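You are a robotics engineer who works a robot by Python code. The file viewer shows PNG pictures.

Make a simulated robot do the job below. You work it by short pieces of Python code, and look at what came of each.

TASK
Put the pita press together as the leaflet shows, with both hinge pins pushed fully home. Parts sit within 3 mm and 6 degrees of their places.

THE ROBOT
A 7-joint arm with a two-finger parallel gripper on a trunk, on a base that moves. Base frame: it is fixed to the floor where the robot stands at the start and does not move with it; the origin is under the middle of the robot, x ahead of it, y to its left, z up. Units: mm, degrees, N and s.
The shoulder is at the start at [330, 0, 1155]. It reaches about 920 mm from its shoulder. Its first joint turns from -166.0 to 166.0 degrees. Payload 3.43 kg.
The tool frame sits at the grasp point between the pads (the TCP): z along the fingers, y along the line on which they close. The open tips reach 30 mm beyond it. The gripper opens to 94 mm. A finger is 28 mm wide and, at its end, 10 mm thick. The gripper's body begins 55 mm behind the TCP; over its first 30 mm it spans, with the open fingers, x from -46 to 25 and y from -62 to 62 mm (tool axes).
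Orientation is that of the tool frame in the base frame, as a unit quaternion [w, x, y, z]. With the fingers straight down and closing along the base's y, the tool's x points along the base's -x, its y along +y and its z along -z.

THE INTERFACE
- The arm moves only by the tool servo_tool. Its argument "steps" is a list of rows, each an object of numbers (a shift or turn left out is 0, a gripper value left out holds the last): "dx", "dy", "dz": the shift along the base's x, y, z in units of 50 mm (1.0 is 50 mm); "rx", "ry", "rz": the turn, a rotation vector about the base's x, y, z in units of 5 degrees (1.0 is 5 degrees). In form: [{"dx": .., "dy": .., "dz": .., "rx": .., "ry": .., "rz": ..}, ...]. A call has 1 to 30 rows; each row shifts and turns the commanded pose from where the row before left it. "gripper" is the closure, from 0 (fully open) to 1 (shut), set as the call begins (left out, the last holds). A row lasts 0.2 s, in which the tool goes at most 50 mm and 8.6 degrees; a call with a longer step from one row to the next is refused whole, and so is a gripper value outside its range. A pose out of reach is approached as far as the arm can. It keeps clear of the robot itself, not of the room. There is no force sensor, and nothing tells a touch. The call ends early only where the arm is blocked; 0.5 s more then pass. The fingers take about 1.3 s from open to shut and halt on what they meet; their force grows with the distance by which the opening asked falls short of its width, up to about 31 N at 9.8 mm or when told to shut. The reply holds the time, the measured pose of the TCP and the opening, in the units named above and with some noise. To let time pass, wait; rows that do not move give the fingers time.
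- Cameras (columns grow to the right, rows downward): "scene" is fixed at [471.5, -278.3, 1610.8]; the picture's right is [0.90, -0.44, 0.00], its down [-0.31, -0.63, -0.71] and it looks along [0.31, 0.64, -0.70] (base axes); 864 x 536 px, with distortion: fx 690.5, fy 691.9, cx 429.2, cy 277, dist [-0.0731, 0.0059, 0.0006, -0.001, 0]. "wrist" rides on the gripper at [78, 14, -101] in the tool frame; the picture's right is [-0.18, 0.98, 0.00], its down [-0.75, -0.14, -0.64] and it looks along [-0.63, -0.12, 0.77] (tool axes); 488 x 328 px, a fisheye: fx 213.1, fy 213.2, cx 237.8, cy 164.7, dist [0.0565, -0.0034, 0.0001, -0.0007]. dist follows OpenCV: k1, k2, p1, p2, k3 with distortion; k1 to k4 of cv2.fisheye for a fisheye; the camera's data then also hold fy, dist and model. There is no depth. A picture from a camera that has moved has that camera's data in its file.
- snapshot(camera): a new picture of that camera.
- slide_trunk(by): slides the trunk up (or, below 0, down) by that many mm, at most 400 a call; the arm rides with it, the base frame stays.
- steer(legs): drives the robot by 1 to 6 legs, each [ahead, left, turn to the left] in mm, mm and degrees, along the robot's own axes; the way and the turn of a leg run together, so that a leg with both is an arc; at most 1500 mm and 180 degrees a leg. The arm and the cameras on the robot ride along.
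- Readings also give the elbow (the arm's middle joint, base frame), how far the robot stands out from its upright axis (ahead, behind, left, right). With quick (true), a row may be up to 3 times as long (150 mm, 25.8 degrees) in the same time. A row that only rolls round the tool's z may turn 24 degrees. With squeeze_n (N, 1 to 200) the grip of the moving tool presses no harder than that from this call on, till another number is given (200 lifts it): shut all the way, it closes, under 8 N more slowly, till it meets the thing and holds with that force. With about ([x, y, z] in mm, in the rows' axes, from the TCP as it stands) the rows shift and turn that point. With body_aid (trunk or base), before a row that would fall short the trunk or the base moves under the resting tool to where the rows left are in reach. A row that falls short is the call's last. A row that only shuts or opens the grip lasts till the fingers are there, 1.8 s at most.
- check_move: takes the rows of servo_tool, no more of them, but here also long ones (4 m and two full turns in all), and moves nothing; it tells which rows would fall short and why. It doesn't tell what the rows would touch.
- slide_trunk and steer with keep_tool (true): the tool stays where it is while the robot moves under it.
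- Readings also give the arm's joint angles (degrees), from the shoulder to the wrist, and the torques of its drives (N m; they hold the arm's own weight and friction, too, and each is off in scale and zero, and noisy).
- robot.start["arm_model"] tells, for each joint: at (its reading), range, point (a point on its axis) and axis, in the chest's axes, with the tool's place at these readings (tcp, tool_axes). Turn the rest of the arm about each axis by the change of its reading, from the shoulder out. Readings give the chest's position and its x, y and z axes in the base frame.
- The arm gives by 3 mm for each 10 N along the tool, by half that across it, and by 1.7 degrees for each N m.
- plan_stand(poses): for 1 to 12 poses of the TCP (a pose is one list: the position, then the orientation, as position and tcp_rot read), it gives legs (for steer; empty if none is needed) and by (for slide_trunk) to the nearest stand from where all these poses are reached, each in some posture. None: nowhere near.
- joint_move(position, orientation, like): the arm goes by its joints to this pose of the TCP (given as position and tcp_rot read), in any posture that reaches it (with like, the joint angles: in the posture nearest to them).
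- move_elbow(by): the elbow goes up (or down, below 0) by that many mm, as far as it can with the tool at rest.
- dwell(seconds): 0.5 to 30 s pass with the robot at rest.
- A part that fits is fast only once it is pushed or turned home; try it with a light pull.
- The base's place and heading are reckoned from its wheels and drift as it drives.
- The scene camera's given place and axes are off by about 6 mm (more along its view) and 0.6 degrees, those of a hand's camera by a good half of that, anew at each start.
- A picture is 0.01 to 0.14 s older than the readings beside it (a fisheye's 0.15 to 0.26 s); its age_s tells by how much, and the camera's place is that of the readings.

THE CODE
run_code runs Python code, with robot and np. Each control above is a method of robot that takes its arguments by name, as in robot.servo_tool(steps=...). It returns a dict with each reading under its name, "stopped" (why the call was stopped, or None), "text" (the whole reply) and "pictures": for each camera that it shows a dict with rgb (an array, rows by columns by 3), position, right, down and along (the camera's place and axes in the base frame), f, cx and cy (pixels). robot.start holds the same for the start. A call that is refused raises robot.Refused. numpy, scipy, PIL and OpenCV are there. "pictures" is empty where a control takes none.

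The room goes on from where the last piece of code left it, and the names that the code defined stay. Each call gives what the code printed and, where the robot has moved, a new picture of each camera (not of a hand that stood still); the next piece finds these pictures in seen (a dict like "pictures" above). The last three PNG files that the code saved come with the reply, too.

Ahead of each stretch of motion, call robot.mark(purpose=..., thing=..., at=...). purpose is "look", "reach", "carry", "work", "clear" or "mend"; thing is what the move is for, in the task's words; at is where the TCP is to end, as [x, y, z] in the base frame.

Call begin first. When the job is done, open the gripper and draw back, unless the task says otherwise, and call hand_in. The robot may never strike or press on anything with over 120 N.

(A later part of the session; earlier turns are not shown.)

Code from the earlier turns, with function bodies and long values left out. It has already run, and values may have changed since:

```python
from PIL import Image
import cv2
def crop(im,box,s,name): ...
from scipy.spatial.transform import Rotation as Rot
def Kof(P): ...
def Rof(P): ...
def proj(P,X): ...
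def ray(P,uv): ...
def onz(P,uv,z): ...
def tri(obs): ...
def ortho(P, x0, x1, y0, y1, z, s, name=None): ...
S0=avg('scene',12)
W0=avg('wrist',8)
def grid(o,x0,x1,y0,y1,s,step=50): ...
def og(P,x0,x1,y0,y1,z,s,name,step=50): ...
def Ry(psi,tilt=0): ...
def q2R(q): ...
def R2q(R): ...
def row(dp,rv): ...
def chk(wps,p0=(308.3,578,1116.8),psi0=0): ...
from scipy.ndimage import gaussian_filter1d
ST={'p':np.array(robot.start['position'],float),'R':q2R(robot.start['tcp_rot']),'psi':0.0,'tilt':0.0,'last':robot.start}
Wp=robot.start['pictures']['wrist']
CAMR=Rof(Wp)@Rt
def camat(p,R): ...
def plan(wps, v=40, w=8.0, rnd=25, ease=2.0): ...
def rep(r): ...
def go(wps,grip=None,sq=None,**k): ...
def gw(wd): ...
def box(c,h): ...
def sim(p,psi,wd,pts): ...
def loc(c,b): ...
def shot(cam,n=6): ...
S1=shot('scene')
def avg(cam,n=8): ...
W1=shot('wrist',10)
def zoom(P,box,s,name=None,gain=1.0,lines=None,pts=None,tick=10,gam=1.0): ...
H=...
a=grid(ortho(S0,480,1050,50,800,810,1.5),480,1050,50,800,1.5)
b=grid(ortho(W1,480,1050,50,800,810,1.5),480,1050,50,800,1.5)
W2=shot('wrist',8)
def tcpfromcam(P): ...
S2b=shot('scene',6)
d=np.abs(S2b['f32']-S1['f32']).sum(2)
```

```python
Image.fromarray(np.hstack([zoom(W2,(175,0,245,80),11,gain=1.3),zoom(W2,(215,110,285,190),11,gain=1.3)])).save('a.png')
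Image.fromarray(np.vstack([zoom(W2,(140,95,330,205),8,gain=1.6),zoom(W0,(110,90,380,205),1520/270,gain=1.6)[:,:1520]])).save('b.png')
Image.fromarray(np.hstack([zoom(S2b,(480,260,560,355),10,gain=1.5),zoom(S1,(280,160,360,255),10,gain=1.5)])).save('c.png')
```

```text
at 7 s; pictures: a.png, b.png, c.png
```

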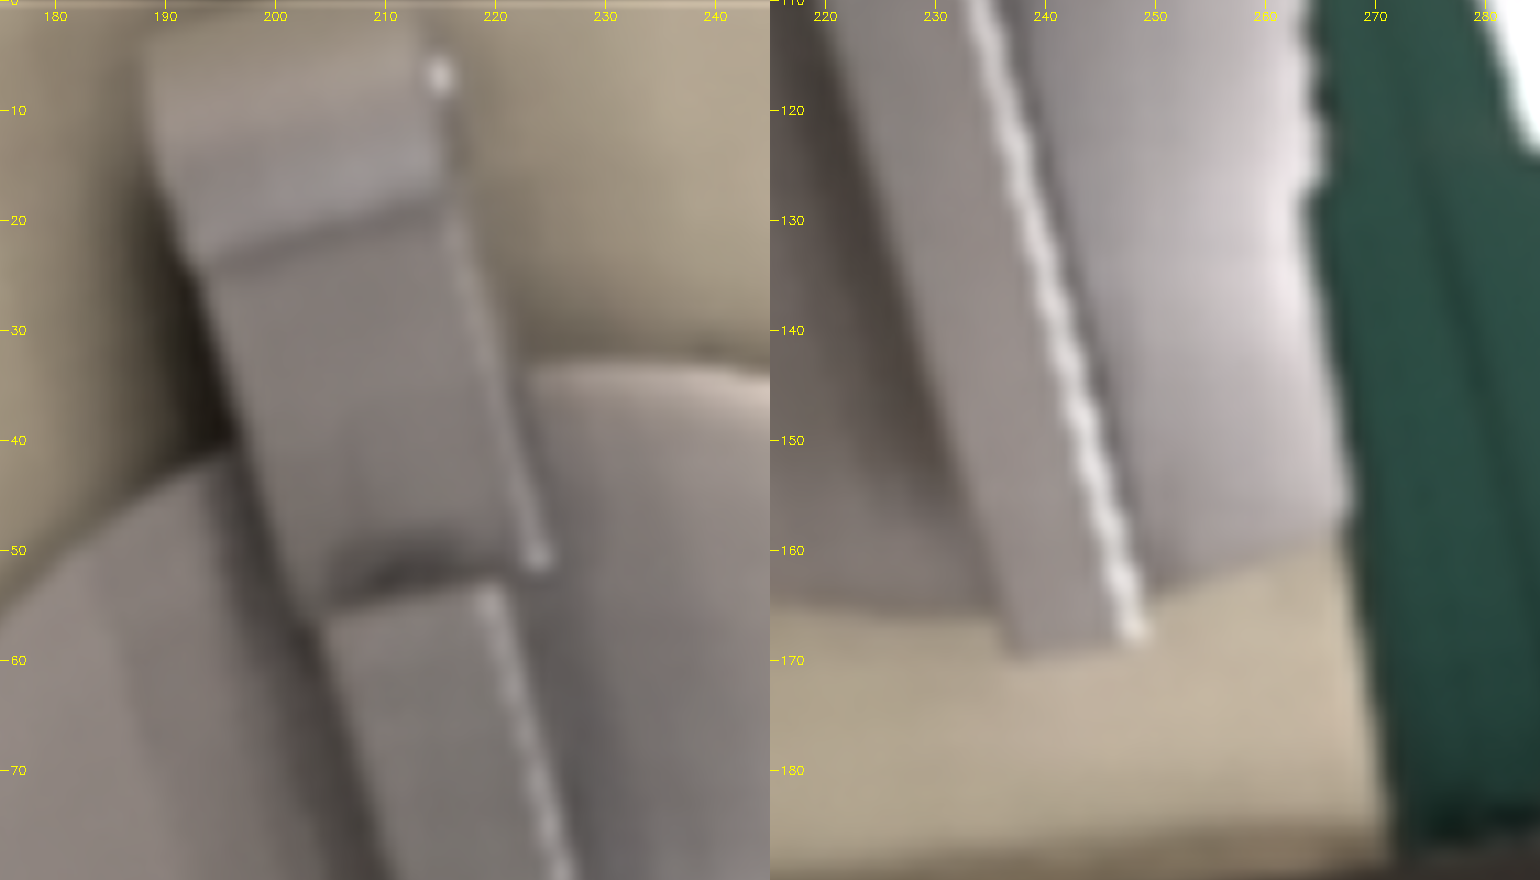

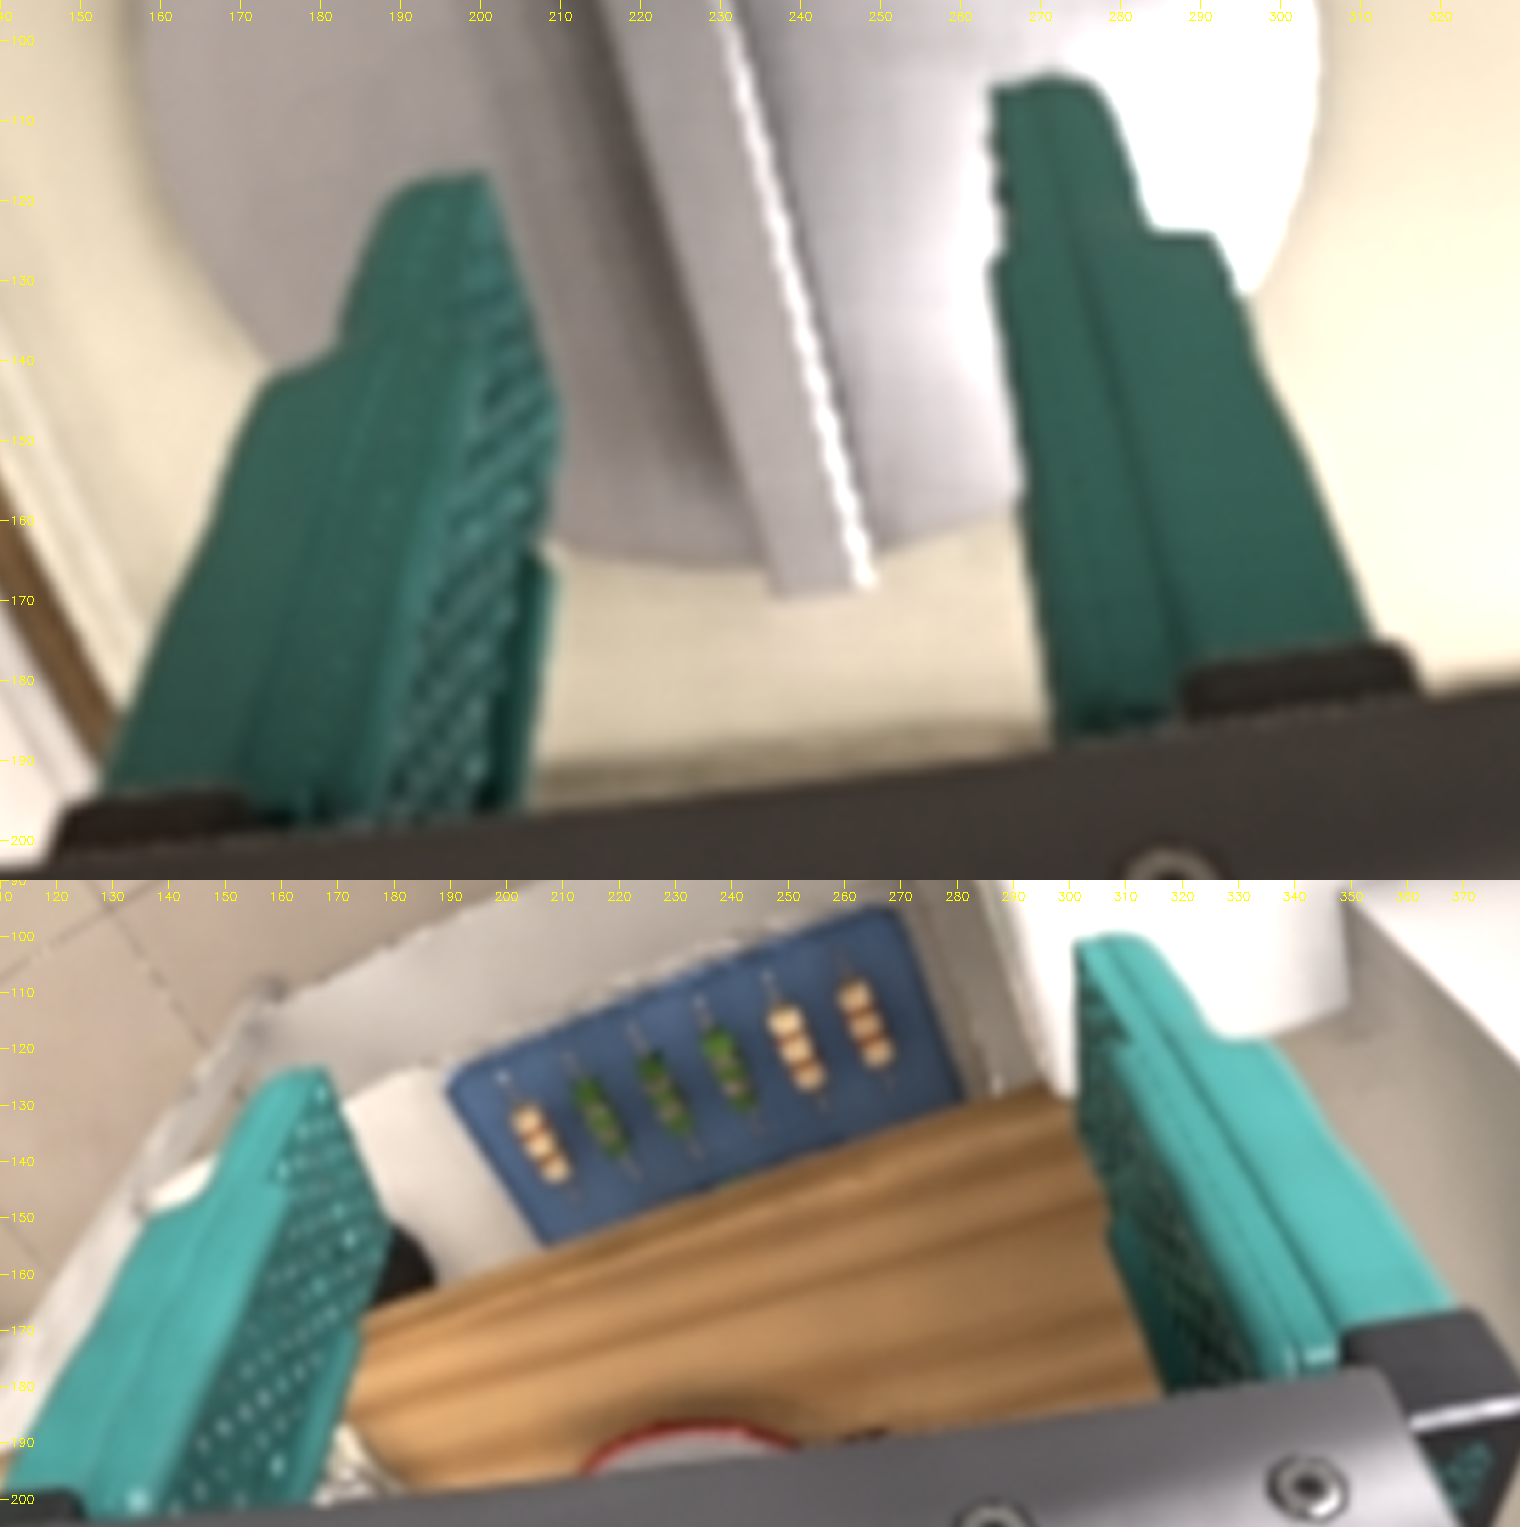

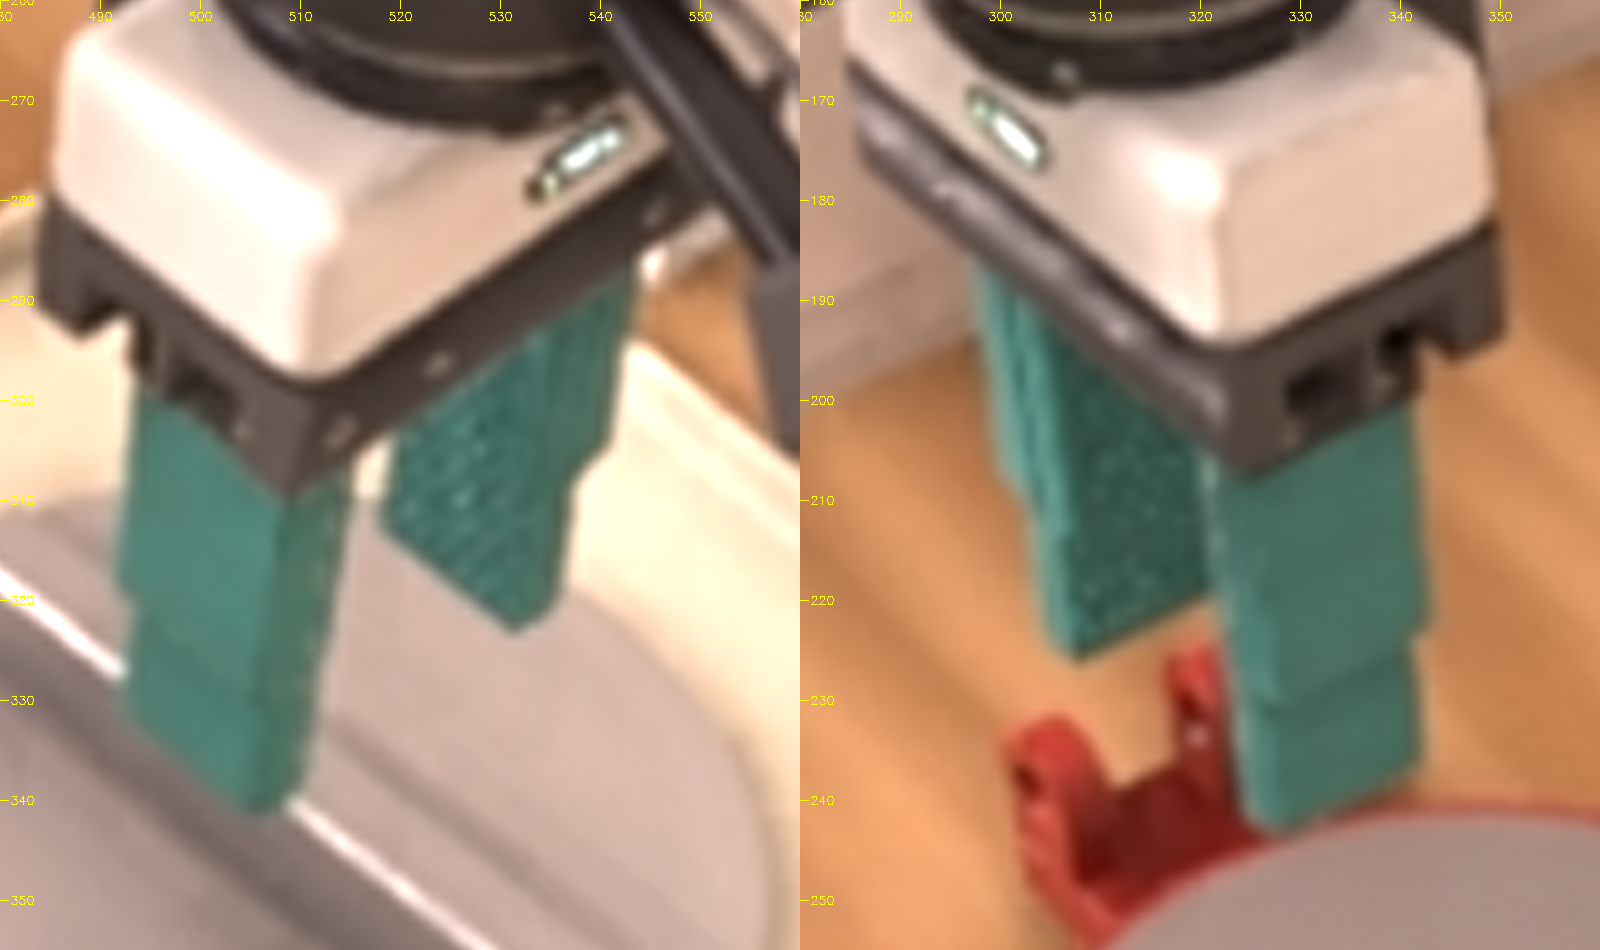

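```python
from scipy.ndimage import map_coordinates
PAR={};PRI={};OBS={};VIEWS={}
def par(n,v,sd=None):
    PAR[n]=np.atleast_1d(np.array(v,float)).copy()
    if sd is not None: PRI[n]=(PAR[n].copy(),np.broadcast_to(np.array(sd,float),PAR[n].shape).copy())
par('wm',np.zeros(6),[3.5,3.5,3.5,.4,.4,.4]);par('sm',np.zeros(6),[6,6,9,.7,.7,.7])
C0=np.array([78,14,-101.])
CAMR=np.mean([Rof(W)@q2R(t).as_matrix() for W,t in[(Wp,robot.start['tcp_rot'])]],0)
def addview(n,P):
    VIEWS[n]=P
    if P['model']=='fisheye':
        P['T']=tcpfromcam(P);par('v_'+n,np.zeros(6),[.5,.5,.5,.1,.1,.1])
def rv(d): return cv2.Rodrigues(np.radians(np.array(d,float)))[0]
def tool(n,q):
    p,R=VIEWS[n]['T'];d=q['v_'+n];return p+d[:3],rv(d[3:])@R
def cam(n,q=None):
    q=q or PAR;P0=VIEWS[n];P={k:P0[k] for k in('f','fy','cx','cy','dist','model','rgb','f32')}
    if P0['model']=='fisheye':
        p,R=tool(n,q);m=q['wm'];P['position']=p+R@(C0+m[:3]);C=CAMR@rv(m[3:]).T@R.T
    else:
        m=q['sm'];C=Rof(P0);P['position']=P0['position']+m[:3]@C;C=rv(m[3:])@C
    P['right'],P['down'],P['along']=C;return P
def T(n,q,X): p,R=tool(n,q);return p+np.array(X,float)@R.T
def pt(name,v,f,uv,sd=.5): OBS[name]=('p',v,f,np.array(uv,float),sd)
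# curve obs: f(q,t)->3D points; stored pixel + normal
def edge(name,v,f,ts,sd=.4,rng=3,chan=None,sign=0,minstr=3,ridge=False):
    P=cam(v);ts=np.array(ts,float);a=proj(P,f(PAR,ts));b=proj(P,f(PAR,ts+1e-3));t=b-a;t/=np.linalg.norm(t,axis=1)[:,None];nr=np.c_[t[:,1],-t[:,0]]
    img=P['f32'];ss=np.arange(-rng-1,rng+1.01,.1);out=[];keep=[]
    for i in range(len(ts)):
        pr=0
        for o in(-1,0,1):
            c=a[i]+ss[:,None]*nr[i]+o*t[i];pr=pr+np.stack([map_coordinates(img[...,k],[c[:,1],c[:,0]],order=1,mode='nearest') for k in range(3)],1)/3
        if not(1<a[i,0]<img.shape[1]-2 and 1<a[i,1]<img.shape[0]-2): continue
        if chan is not None: pr=chan(pr)[:,None]
        g=gaussian_filter1d(pr,6,axis=0,order=1)*10
        g=np.linalg.norm(g,axis=1) if sign==0 else sign*g.mean(1)
        if ridge: g=sign*gaussian_filter1d(pr.mean(1),5);g=g-g.min()
        g[:10]=0;g[-10:]=0;j=np.argmax(g)
        if g[j]<minstr or j<=10 or j>=len(ss)-11: continue
        out.append(a[i]+ss[j]*nr[i]);keep.append(i)
    if keep: OBS[name]=('c',v,f,(ts[keep],np.array(out)),sd)
    else: OBS.pop(name,None)
    return len(keep)
def resid(q,o,cams):
    k,v,f,d,sd=o
    if k=='x': return np.atleast_1d(f(q))/sd
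    if v not in cams: cams[v]=cam(v,q)
    P=cams[v]
    if k=='p': return (proj(P,f(q))[0]-d)/sd
    ts,uv=d;ab=proj(P,f(q,np.r_[ts,ts+1e-3]));a=ab[:len(ts)];t=ab[len(ts):]-a;t/=np.linalg.norm(t,axis=1)[:,None]
    return ((a-uv)[:,0]*t[:,1]-(a-uv)[:,1]*t[:,0])/sd
class Spy(dict):
    def __getitem__(s,k): s.used.add(k);return dict.__getitem__(s,k)
def solve(free=None,show=True,only=None):
    names=[n for n in PAR if free is None or n in free];off={};c=0
    for n in names: off[n]=slice(c,c+len(PAR[n]));c+=len(PAR[n])
    obs=[];dep=[]
    for k,o in OBS.items():
        if only and not only(k): continue
        s=Spy(PAR);s.used=set();resid(s,o,{})
        if s.used&set(names): obs.append((k,o));dep.append(s.used)
    def unp(x): q=dict(PAR);q.update({n:x[off[n]] for n in names});return q
    x=np.concatenate([PAR[n] for n in names]);pw=np.zeros(c);p0=x.copy()
    for n in names:
        if n in PRI: p0[off[n]]=PRI[n][0];pw[off[n]]=1/PRI[n][1]**2
        else: pw[off[n]]=1e-4
    for it in range(12):
        q=unp(x);cams={};rs=[resid(q,o,cams) for k,o in obs];ix=np.r_[0,np.cumsum([len(r) for r in rs])];r=np.concatenate(rs);J=np.zeros((len(r),c))
        for n in names:
            for j in range(off[n].start,off[n].stop):
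                x2=x.copy();x2[j]+=1e-3;q2=unp(x2);cams={}
                for i,(k,o) in enumerate(obs):
                    if n in dep[i]: J[ix[i]:ix[i+1],j]=(resid(q2,o,cams)-rs[i])/1e-3
        w=1/np.sqrt(1+(r/1.5)**2);A=J.T@(J*w[:,None])+np.diag(pw);dx=-np.linalg.solve(A,J.T@(w*r)+pw*(x-p0));x=x+dx
        if np.abs(dx).max()<.02: break
    PAR.update(unp(x));sdv=np.sqrt(np.diag(np.linalg.inv(A)))
    if show:
        for n in names: print(n,PAR[n],'+-',sdv[off[n]])
        cams={};print('; '.join('%s %.1f'%(k,np.sqrt(np.mean((resid(PAR,o,cams)*o[4])**2))) for k,o in obs))
def overlay(v,box,s,name=None,extra=(),**k):
    P=cam(v);L=[];pp=[]
    for n,o in OBS.items():
        if o[1]!=v: continue
        if o[0]=='c': ts,uv=o[3];L.append(proj(P,o[2](PAR,np.linspace(ts.min(),ts.max(),40))));pp+=list(uv)
        elif o[0]=='p': u=proj(P,o[2](PAR))[0];L+=[[u-[.5,0],u+[.5,0]],[u-[0,.5],u+[0,.5]]];pp.append(o[3])
    L+=[proj(P,e) for e in extra]
    return zoom(P,box,s,name,lines=L,pts=pp,**k)
for n,P in dict(W0=W0,W1=W1,W2=W2,S0=S0,S1=S1,S2=S2b).items(): addview(n,P)
par('fing',[14,30,0],[1,.5,.5]);par('screw',[25,-62,25,48]);par('led',[28,0,-80])
def FC(v,sx,sy,w): return lambda q:T(v,q,[sx*q['fing'][0],sy*(w/2+q['fing'][2]),q['fing'][1]])
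pt('f1','W2',FC('W2',1,-1,42.4),(201,116.3));pt('f2','W2',FC('W2',1,1,42.4),(263.7,105.8));pt('f3','W2',FC('W2',-1,-1,42.4),(210.3,147),1)
pt('f4','W0',FC('W0',1,-1,94.1),(168,123));pt('f5','W0',FC('W0',1,1,94.1),(301,100.8));pt('f6','W0',FC('W0',-1,-1,94.1),(179.5,151),1)
pt('f7','S2',FC('W2',-1,-1,42.4),(517.7,312.7));pt('f8','S2',FC('W2',1,-1,42.4),(531.5,323.5));pt('f9','S1',FC('W1',1,1,42.4),(307.7,226.3))
def SC(v,s,i): return lambda q:T(v,q,[q['screw'][0],s*q['screw'][i],q['screw'][1]])
for i,(s,j,uv) in enumerate([(-1,3,(116,221.3)),(-1,2,(156.3,219.7)),(1,2,(286.7,207)),(1,3,(342.3,198.3))]): pt('sw%d'%i,'W2',SC('W2',s,j),uv,.7)
for i,(s,j,uv) in enumerate([(-1,2,(545.7,281)),(1,2,(523.7,296.3)),(1,3,(514,303.3))]): pt('ss%d'%i,'S2',SC('W2',s,j),uv)
pt('led0','W2',lambda q:T('W2',q,q['led']),(236.3,292.8));pt('led1','S2',lambda q:T('W2',q,q['led']),(535,279));pt('led2','S1',lambda q:T('W1',q,q['led']),(298,170.3))
# object frames: local a = along the hinge axis, b = along the press, z up
def F(pose,X):
    c,s=np.cos(np.radians(pose[3])),np.sin(np.radians(pose[3]));return pose[:3]+np.array(X,float)@np.array([[c,s,0],[-s,c,0],[0,0,1]])
par('lid0',[872,258,812,15]) # disc top centre; eye at -b
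par('lidd',[72,6],[5,2]);par('rib',[7,25,-58,60]);par('eye',[10,-92,10,11])
def LP(f,ps='lid0'): return lambda q:F(q[ps],f(q))
rc=lambda sa,e:(lambda q:[sa*q['rib'][0],q['rib'][2+e],q['rib'][1]])
for n,v,sa,e,uv,sd in[('a','W2',1,0,(204,56),.5),('b','W2',-1,0,(220.5,52.8),.5),('c','W2',1,1,(236.7,169.8),.5),('d','W2',-1,1,(249.3,168.3),.5),('e','S0',-1,1,(475.3,314.8),.5),('f','S0',1,1,(482,310.6),.5),('g','S0',-1,0,(536.7,362),.5),('h','S0',1,0,(542.3,357.3),.5),('i','W1',-1,1,(116,184.3),.7),('j','W1',1,1,(119,189.7),.7)]:
    pt('rib'+n,v,LP(rc(sa,e)),uv,sd)
eh=LP(lambda q:[-q['eye'][0],q['eye'][1],q['eye'][2]])
pt('eh0','S0',eh,(551.6,384.5));pt('eh1','W1',eh,(62.5,186),.7)
nk=LP(lambda q:[-q['eye'][0],q['neck'][0],q['neck'][1]]);nk2=LP(lambda q:[q['eye'][0],q['neck'][0],q['neck'][1]]);par('neck',[-55,17])
pt('nk0','W2',nk,(225,51.8));pt('nk1','S0',nk,(533.3,366));pt('nk2','W2',nk2,(202,56.5),.8)
par('base0',[708,495,822,12]);par('hole',[94,15,-94,40,21,-11]) # b,z short; b,z tall; outer half width; -inner half width
def HP(i,far,ps='base0'): return lambda q:F(q[ps],[-q['hole'][5] if far else -q['hole'][4],q['hole'][2*i],q['hole'][2*i+1]])
for k,i,far in[('sn',0,0),('sf',0,1),('tn',1,0),('tf',1,1)]:
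    pt('h0'+k,'S0',HP(i,far),H[k][0]);pt('h1'+k,'W1',HP(i,far),H[k][1])
OBS['hsym']=('x',None,lambda q:q['hole'][0]+q['hole'][2],None,3)
par('based',[70]);
pt('bc0','S0',lambda q:q['base0'][:3],(345.3,271.5),1.5);pt('bc1','W1',lambda q:q['base0'][:3],(234,100),2.5)
solve()
```

```text
wm [-2.7   2.12 -1.91  0.28 -0.1  -0.2 ] +- [0.83 0.34 1.09 0.11 0.23 0.15]
sm [ 4.02  2.4   0.12  0.44 -0.78  0.31] +- [3.53 4.1  3.15 0.23 0.2  0.13]
v_W0 [0. 0. 0. 0. 0. 0.] +- [0.5 0.5 0.5 0.1 0.1 0.1]
v_W1 [-0.03 -0.   -0.14  0.02  0.01  0.02] +- [0.48 0.49 0.47 0.1  0.1  0.09]
v_W2 [ 0.01  0.02  0.15 -0.    0.01 -0.03] +- [0.48 0.49 0.47 0.1  0.1  0.1 ]
fing [13.37 30.03  0.6 ] +- [0.28 0.5  0.29]
screw [ 23.85 -63.46  21.34  38.87] +- [0.66 1.01 0.28 0.46]
led [ 26.06   6.62 -88.4 ] +- [0.79 0.29 1.04]
lid0 [881.93 253.26 806.24  16.7 ] +- [12.86 42.84 50.01  0.24]
lidd [72.  6.] +- [5. 2.]
rib [  6.68  23.53 -60.49  61.72] +- [ 0.2  50.   44.72 44.72]
eye [  9.82 -94.66   7.04  11.  ] +- [  0.36  44.73  50.01 100.  ]
neck [-58.95  15.67] +- [44.72 50.01]
base0 [716.45 494.82 816.77  11.69] +- [2.58 1.65 4.16 0.31]
hole [ 95.29  15.16 -95.75  39.26  18.75 -12.31] +- [1.51 4.15 1.44 4.09 2.61 2.62]
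based [70.] +- [100.]
f1 0.1; f2 0.2; f3 0.4; f4 0.3; f5 0.1; f6 0.7; f7 0.2; f8 0.1; f9 0.4; sw0 0.3; sw1 0.0; sw2 0.1; sw3 0.1; ss0 0.3; ss1 0.3; ss2 0.2; led0 0.0; led1 0.2; led2 0.1; riba 0.2; ribb 0.3; ribc 0.1; ribd 0.4; ribe 0.1; ribf 0.4; ribg 0.1; ribh 0.3; ribi 0.5; ribj 0.4; eh0 0.2; eh1 0.5; nk0 0.3; nk1 0.2; nk2 0.5; h0sn 0.0; h1sn 0.0; h0sf 0.1; h1sf 0.0; h0tn 0.1; h1tn 0.1; h0tf 0.1; h1tf 0.0; hsym 0.5; bc0 0.9; bc1 2.4
at 7 s; pictures: none, as the robot has not moved
```

```python
def CIRC(ps,rf,zf): return lambda q,t:F(q[ps],np.c_[rf(q)*np.cos(np.radians(t)),rf(q)*np.sin(np.radians(t)),np.full(len(t),zf(q))])
lt=lambda ps:CIRC(ps,lambda q:q['lidd'][0],lambda q:-0.5);lb=lambda ps:CIRC(ps,lambda q:q['lidd'][0],lambda q:-q['lidd'][1]+.5)
bg=lambda ps:CIRC(ps,lambda q:q['based'][0],lambda q:0)
red=lambda p:(p[:,0]-p[:,1])*1.5
OBS.pop('bc0');OBS.pop('bc1')
for it,rg in enumerate((5,2)):
    print(edge('ld2a','W2',lt('lid0'),np.r_[-75:25:5],rng=rg),edge('ld2b','W2',lt('lid0'),np.r_[165:250:5],rng=rg),edge('ld2c','W2',lt('lid0'),np.r_[72:84:3,100:112:3],rng=rg),
     edge('ld0a','S0',lt('lid0'),np.r_[-30:75:6,110:135:6],rng=rg),edge('ld0b','S0',lb('lid0'),np.r_[175:250:6],rng=rg,sign=1),
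     edge('ld1a','W1',lt('lid0'),np.r_[-40:0:6,195:250:6],rng=rg),edge('ld1b','W1',lb('lid0'),np.r_[75:165:6],rng=rg,sign=1),
     edge('bd0','S0',bg('base0'),np.r_[-60:250:8],rng=rg,chan=red,sign=1),edge('bd1','W1',bg('base0'),np.r_[-25:15:6,70:290:8],rng=rg,chan=red,sign=1))
    solve(show=it==1)
overlay('W2',(140,0,320,180),6,'a.png',gain=1.3);overlay('S0',(290,215,580,400),5,'b.png',gain=1.3);overlay('W1',(50,30,340,215),5,'c.png',gain=1.3)
```

```text
17 17 8 23 13 17 15 35 23
17 17 8 23 13 15 15 36 31
wm [-3.    1.97 -3.34  0.19  0.27 -0.31] +- [0.69 0.29 1.02 0.09 0.15 0.13]
sm [-0.98 -9.63  1.03  1.12 -1.08  0.12] +- [2.63 2.37 3.02 0.13 0.14 0.11]
v_W0 [ 0.  0.  0. -0. -0. -0.] +- [0.5 0.5 0.5 0.1 0.1 0.1]
v_W1 [-0.02 -0.18  0.17  0.01 -0.01  0.04] +- [0.48 0.48 0.44 0.09 0.09 0.09]
v_W2 [ 0.01  0.13 -0.21 -0.05  0.05 -0.05] +- [0.47 0.48 0.44 0.09 0.09 0.1 ]
fing [13.35 30.11  0.79] +- [0.28 0.49 0.28]
screw [ 23.55 -64.4   21.4   38.99] +- [0.61 0.96 0.26 0.42]
led [ 25.04   6.41 -89.25] +- [0.76 0.27 1.01]
lid0 [881.71 253.52 807.83  16.77] +- [0.51 0.62 1.14 0.22]
lidd [74.72 -0.18] +- [0.3  0.66]
rib [  6.68  21.55 -61.22  60.96] +- [0.21 0.6  0.37 0.5 ]
eye [  9.92 -95.16   4.99  11.  ] +- [  0.36   0.8    1.15 100.  ]
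neck [-59.77  13.79] +- [0.48 1.36]
base0 [719.58 495.37 816.73  11.18] +- [0.64 0.53 0.98 0.28]
hole [ 97.44  10.45 -96.26  39.32  21.22 -10.08] +- [0.86 1.49 0.49 0.72 0.5  0.56]
based [76.35] +- [0.24]
f1 0.1; f2 0.2; f3 0.2; f4 0.2; f5 0.3; f6 0.6; f7 0.1; f8 0.1; f9 0.4; sw0 0.3; sw1 0.1; sw2 0.1; sw3 0.1; ss0 0.3; ss1 0.5; ss2 0.3; led0 0.1; led1 0.3; led2 0.3; riba 0.3; ribb 0.2; ribc 0.2; ribd 0.5; ribe 0.1; ribf 0.5; ribg 0.1; ribh 0.3; ribi 0.6; ribj 0.3; eh0 0.2; eh1 0.5; nk0 0.3; nk1 0.3; nk2 0.5; h0sn 0.4; h1sn 0.4; h0sf 0.5; h1sf 0.2; h0tn 0.1; h1tn 0.2; h0tf 0.1; h1tf 0.2; hsym 1.2; ld2a 0.8; ld2b 0.4; ld2c 0.6; ld0a 0.3; ld0b 0.2; ld1a 0.6; ld1b 0.2; bd0 0.7; bd1 0.2
at 7 s; pictures: a.png, b.png, c.png
```

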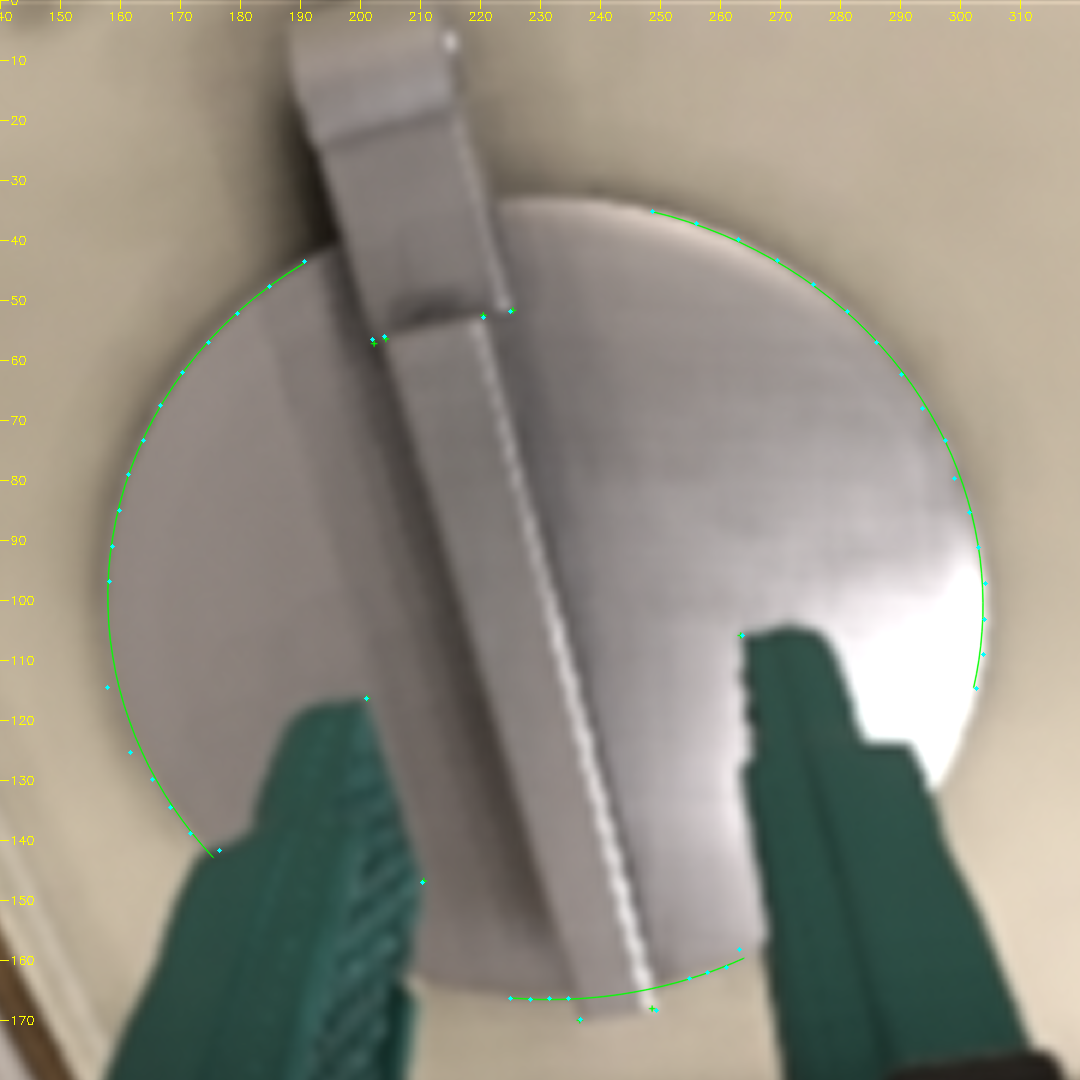

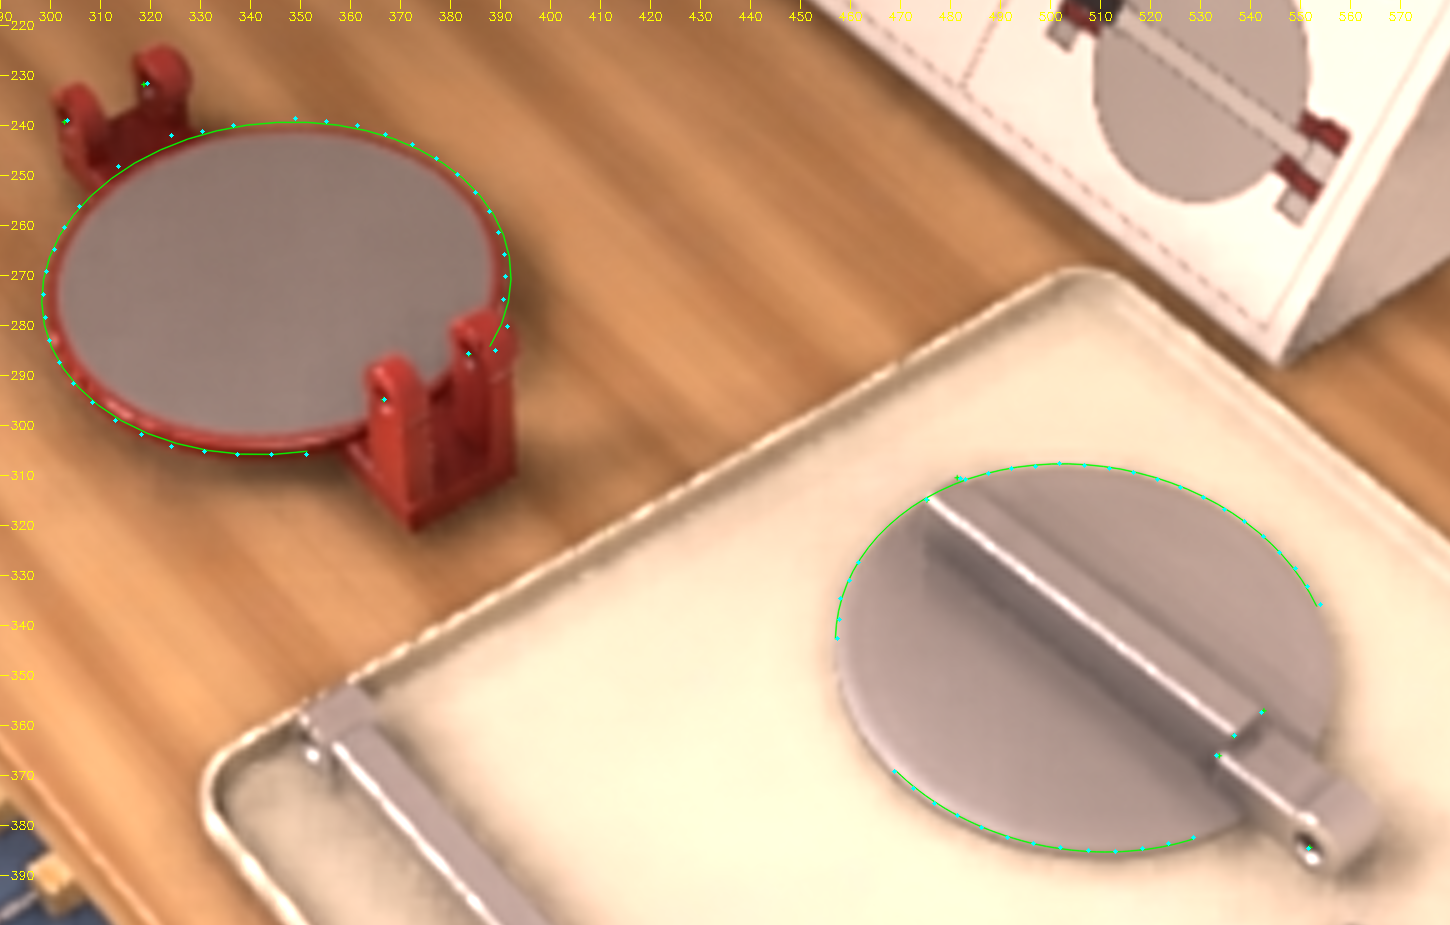

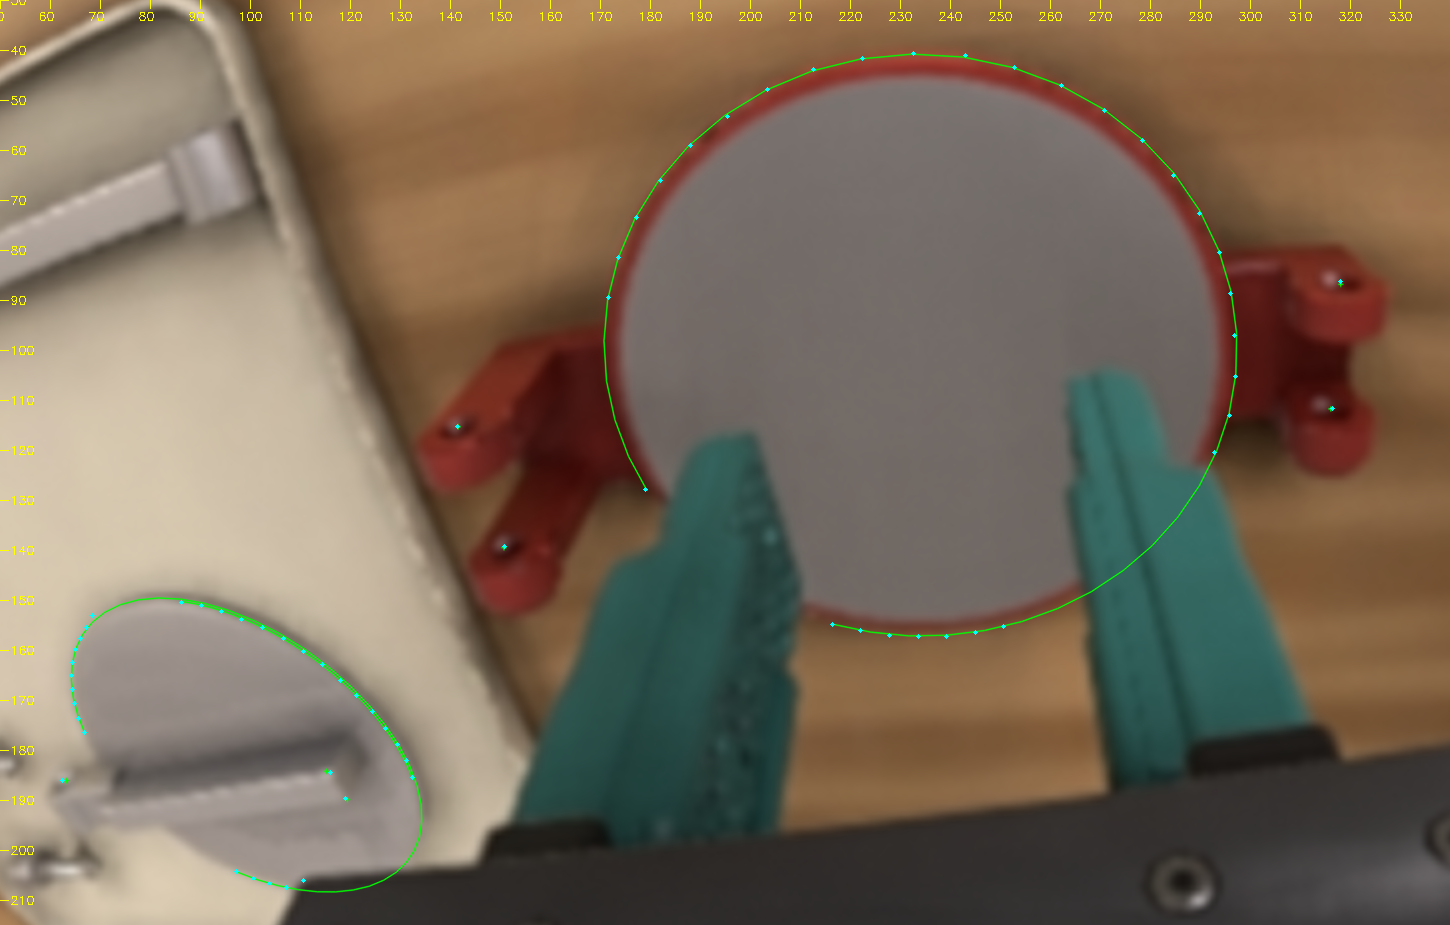

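```python
PAR['based'][:]=72.5;PAR['lidd'][1]=4
for it,rg in enumerate((3,1.5)):
    print(edge('ld2a','W2',lt('lid0'),np.r_[-70:10:5],rng=rg),edge('ld2b','W2',lt('lid0'),np.r_[195:262:5],rng=rg),edge('ld2c','W2',lt('lid0'),np.r_[68:84:3,100:108:3],rng=rg),
     edge('ld0a','S0',lt('lid0'),np.r_[-30:75:6,110:135:6],rng=rg),edge('ld0b','S0',lb('lid0'),np.r_[175:250:6],rng=rg,sign=-1,sd=.8),
     edge('ld1a','W1',lt('lid0'),np.r_[-40:-15:6,195:250:6],rng=rg),edge('ld1b','W1',lb('lid0'),np.r_[75:165:6],rng=rg,sign=-1,sd=.8),
     edge('bd0','S0',bg('base0'),np.r_[-60:250:8],rng=rg,chan=red,sign=-1,sd=.3),edge('bd1','W1',bg('base0'),np.r_[-15:15:6,70:290:8],rng=rg,chan=red,sign=-1,sd=.3))
    solve(show=it==1)
overlay('S0',(290,215,580,400),5,'b.png',gain=1.3);overlay('W1',(50,30,340,215),5,'c.png',gain=1.3)
print(onz(cam('S0'),[(474.7,329)],810), [ (z,F([0,0,0,-PAR['lid0'][3]],onz(cam('S0'),[(474.7,329),(532,376)],z)-PAR['lid0'][:3])) for z in (808,810,812)])
```

```text
16 14 8 23 13 15 15 37 33
14 14 9 23 13 14 15 38 33
wm [-2.58  2.05 -1.81  0.26 -0.15 -0.21] +- [0.68 0.29 1.   0.09 0.15 0.13]
sm [ 5.3   3.62  0.57  0.36 -0.71  0.19] +- [2.64 2.19 3.03 0.12 0.14 0.11]
v_W0 [0. 0. 0. 0. 0. 0.] +- [0.5 0.5 0.5 0.1 0.1 0.1]
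v_W1 [-0.05  0.01 -0.21  0.03  0.03  0.02] +- [0.48 0.48 0.44 0.09 0.09 0.09]
v_W2 [ 0.02  0.02  0.23  0.02  0.03 -0.04] +- [0.47 0.48 0.44 0.09 0.09 0.1 ]
fing [13.37 30.02  0.59] +- [0.28 0.49 0.27]
screw [ 23.98 -63.43  21.31  38.83] +- [0.61 0.95 0.26 0.42]
led [ 25.9    6.51 -88.27] +- [0.76 0.27 0.99]
lid0 [881.8  254.42 808.47  16.59] +- [0.51 0.62 1.12 0.22]
lidd [74.64  6.3 ] +- [0.3  0.71]
rib [  6.67  20.92 -61.46  61.01] +- [0.21 0.59 0.37 0.5 ]
eye [  9.88 -95.51   4.45  11.  ] +- [  0.35   0.81   1.14 100.  ]
neck [-59.91  12.98] +- [0.49 1.34]
base0 [718.09 495.32 820.81  11.79] +- [0.62 0.52 0.94 0.27]
hole [ 94.83  12.27 -95.65  35.4   20.59 -10.41] +- [0.79 1.36 0.47 0.66 0.46 0.52]
based [69.91] +- [0.2]
f1 0.1; f2 0.2; f3 0.4; f4 0.3; f5 0.1; f6 0.7; f7 0.1; f8 0.1; f9 0.2; sw0 0.3; sw1 0.1; sw2 0.1; sw3 0.2; ss0 0.2; ss1 0.2; ss2 0.3; led0 0.0; led1 0.5; led2 0.4; riba 0.3; ribb 0.3; ribc 0.2; ribd 0.6; ribe 0.1; ribf 0.4; ribg 0.1; ribh 0.3; ribi 0.3; ribj 0.6; eh0 0.2; eh1 0.5; nk0 0.3; nk1 0.3; nk2 0.5; h0sn 0.2; h1sn 0.1; h0sf 0.3; h1sf 0.2; h0tn 0.1; h1tn 0.0; h0tf 0.1; h1tf 0.1; hsym 0.8; ld2a 0.8; ld2b 0.5; ld2c 0.1; ld0a 0.2; ld0b 0.2; ld1a 0.3; ld1b 0.3; bd0 0.2; bd1 0.2
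[[852.57 301.05 810.  ]] [(808, array([[-13.38,  54.17,  -0.47],
       [-16.26, -64.42,  -0.47]])), (810, array([[-14.7 ,  53.04,   1.53],
       [-17.58, -65.25,   1.53]])), (812, array([[-16.03,  51.91,   3.53],
       [-18.89, -66.09,   3.53]]))]
at 7 s; pictures: b.png, c.png
```

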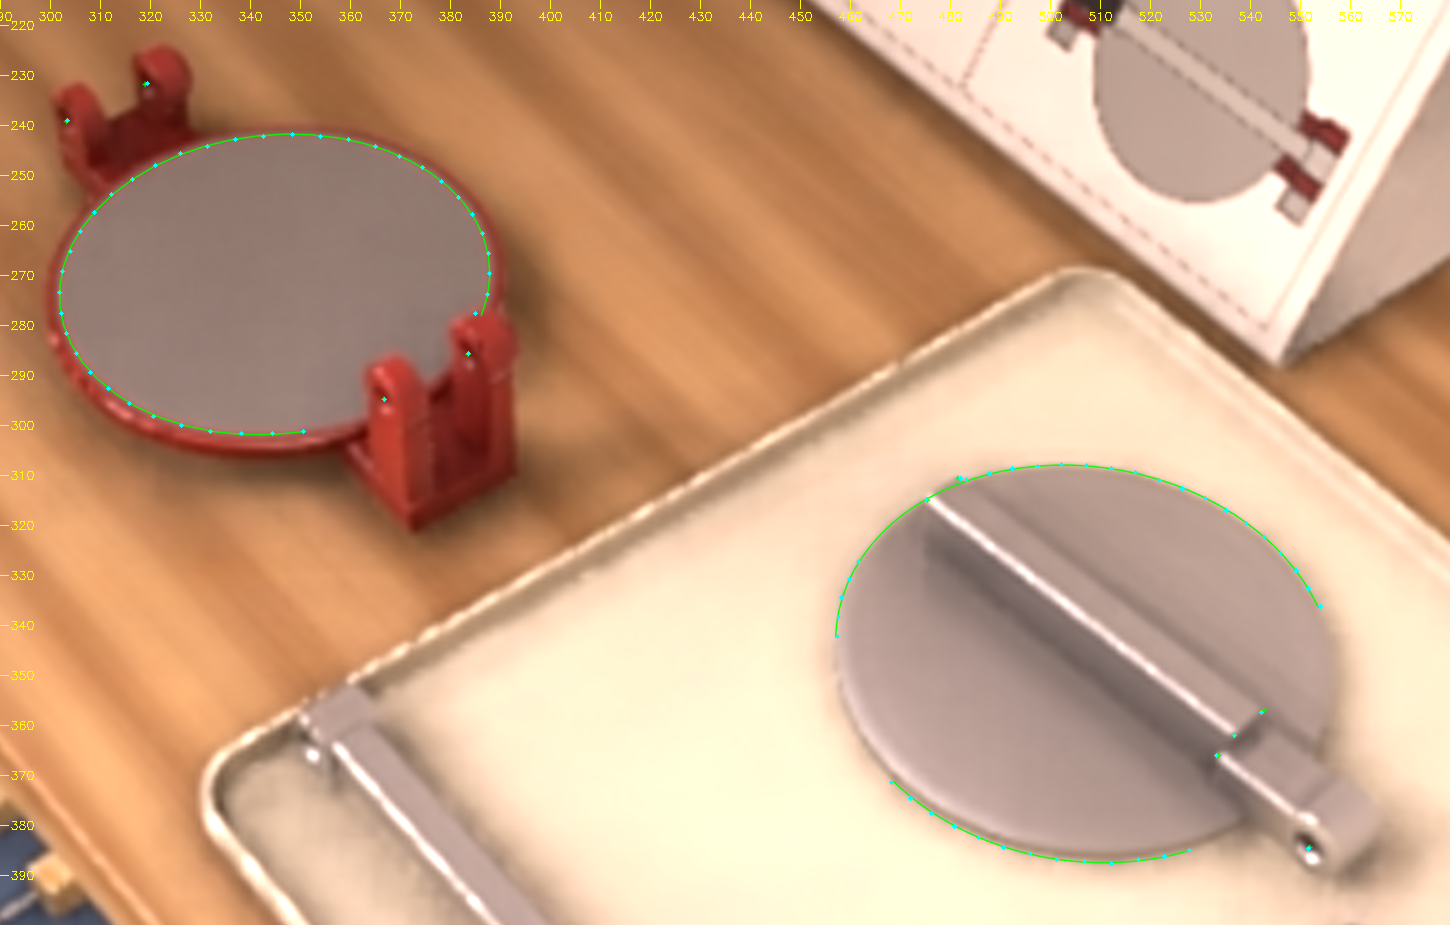

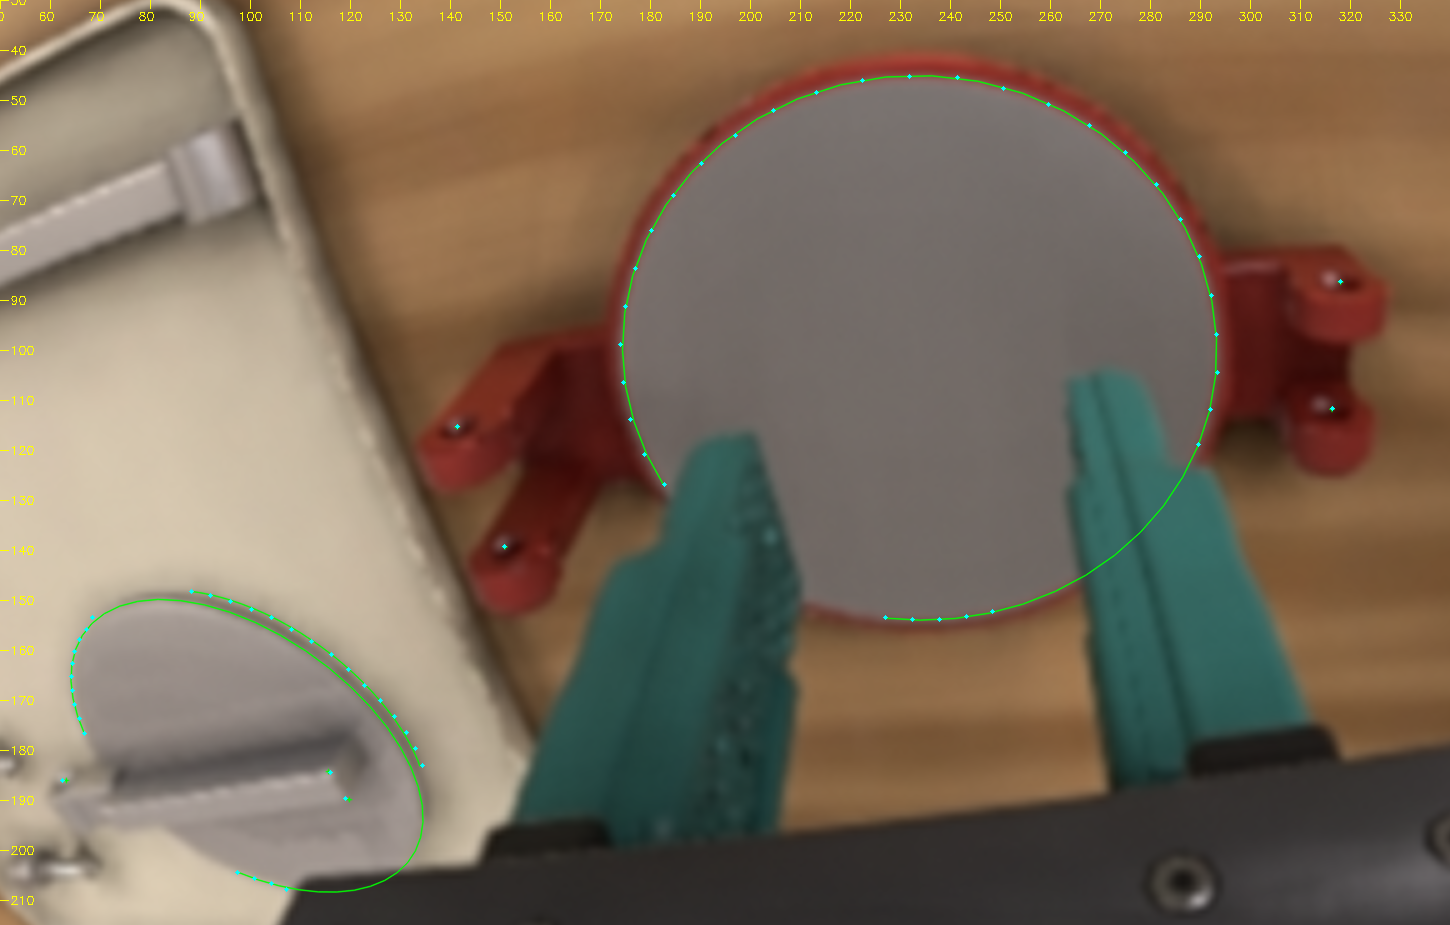

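```python
g=F(PAR['lid0'],[0,-20,0]);g[2]=843;ps=PAR['lid0'][3]+90-0.2
g=g-np.array([.4,-.3,0])
robot.mark(purpose="reach",thing="lid (upper plate) of the pita press",at=g.tolist())
r=go([(g[0],g[1],875,ps),(g[0],g[1],g[2],ps)],v=25,grip=gw(36))
r=robot.servo_tool(steps=[{}],gripper=1.0);ST['last']=r;rep(r)
W3=shot('wrist',8);S3=shot('scene');addview('W3',W3);addview('S3',S3)
print(W3['T'][0])
zoom(W3,(90,0,390,210),5,'a.png',gain=1.2);zoom(S3,(450,270,600,400),8,'b.png',gain=1.2)
```

```text
t 8.7 stop None pos [887.2, 234.1, 843.3] err [ 0.09 -1.45  0.3 ] roterr [-0.23 -0.11 -0.13] w 36.5
  q [-55.8, 70.2, 72.7, 60.7, -64.5, -94.4, -107.1] tq [-1.73, 20.33, -12.31, 1.08, -1.07, 0.16, 0.37] elbow [560.9, 273.1, 1037.7] chest [329.9, 0.2, 1154.2] [0.4, 3.2, -0.3]
t 9.6 stop None pos [887.4, 234.2, 842.9] err [ 0.29 -1.35 -0.1 ] roterr [-0.23 -0.11 -0.13] w 13.7
  q [-55.7, 70.2, 72.6, 60.6, -64.4, -94.4, -107.1] tq [-1.81, 19.88, -12.01, 1.52, -1.0, 0.17, 0.4] elbow [556.6, 270.4, 1037.0] chest [329.9, 0.1, 1154.3] [0.4, 3.2, -0.3]
[887.44 236.38 842.74]
at 10 s; pictures: scene, wrist, a.png, b.png
```

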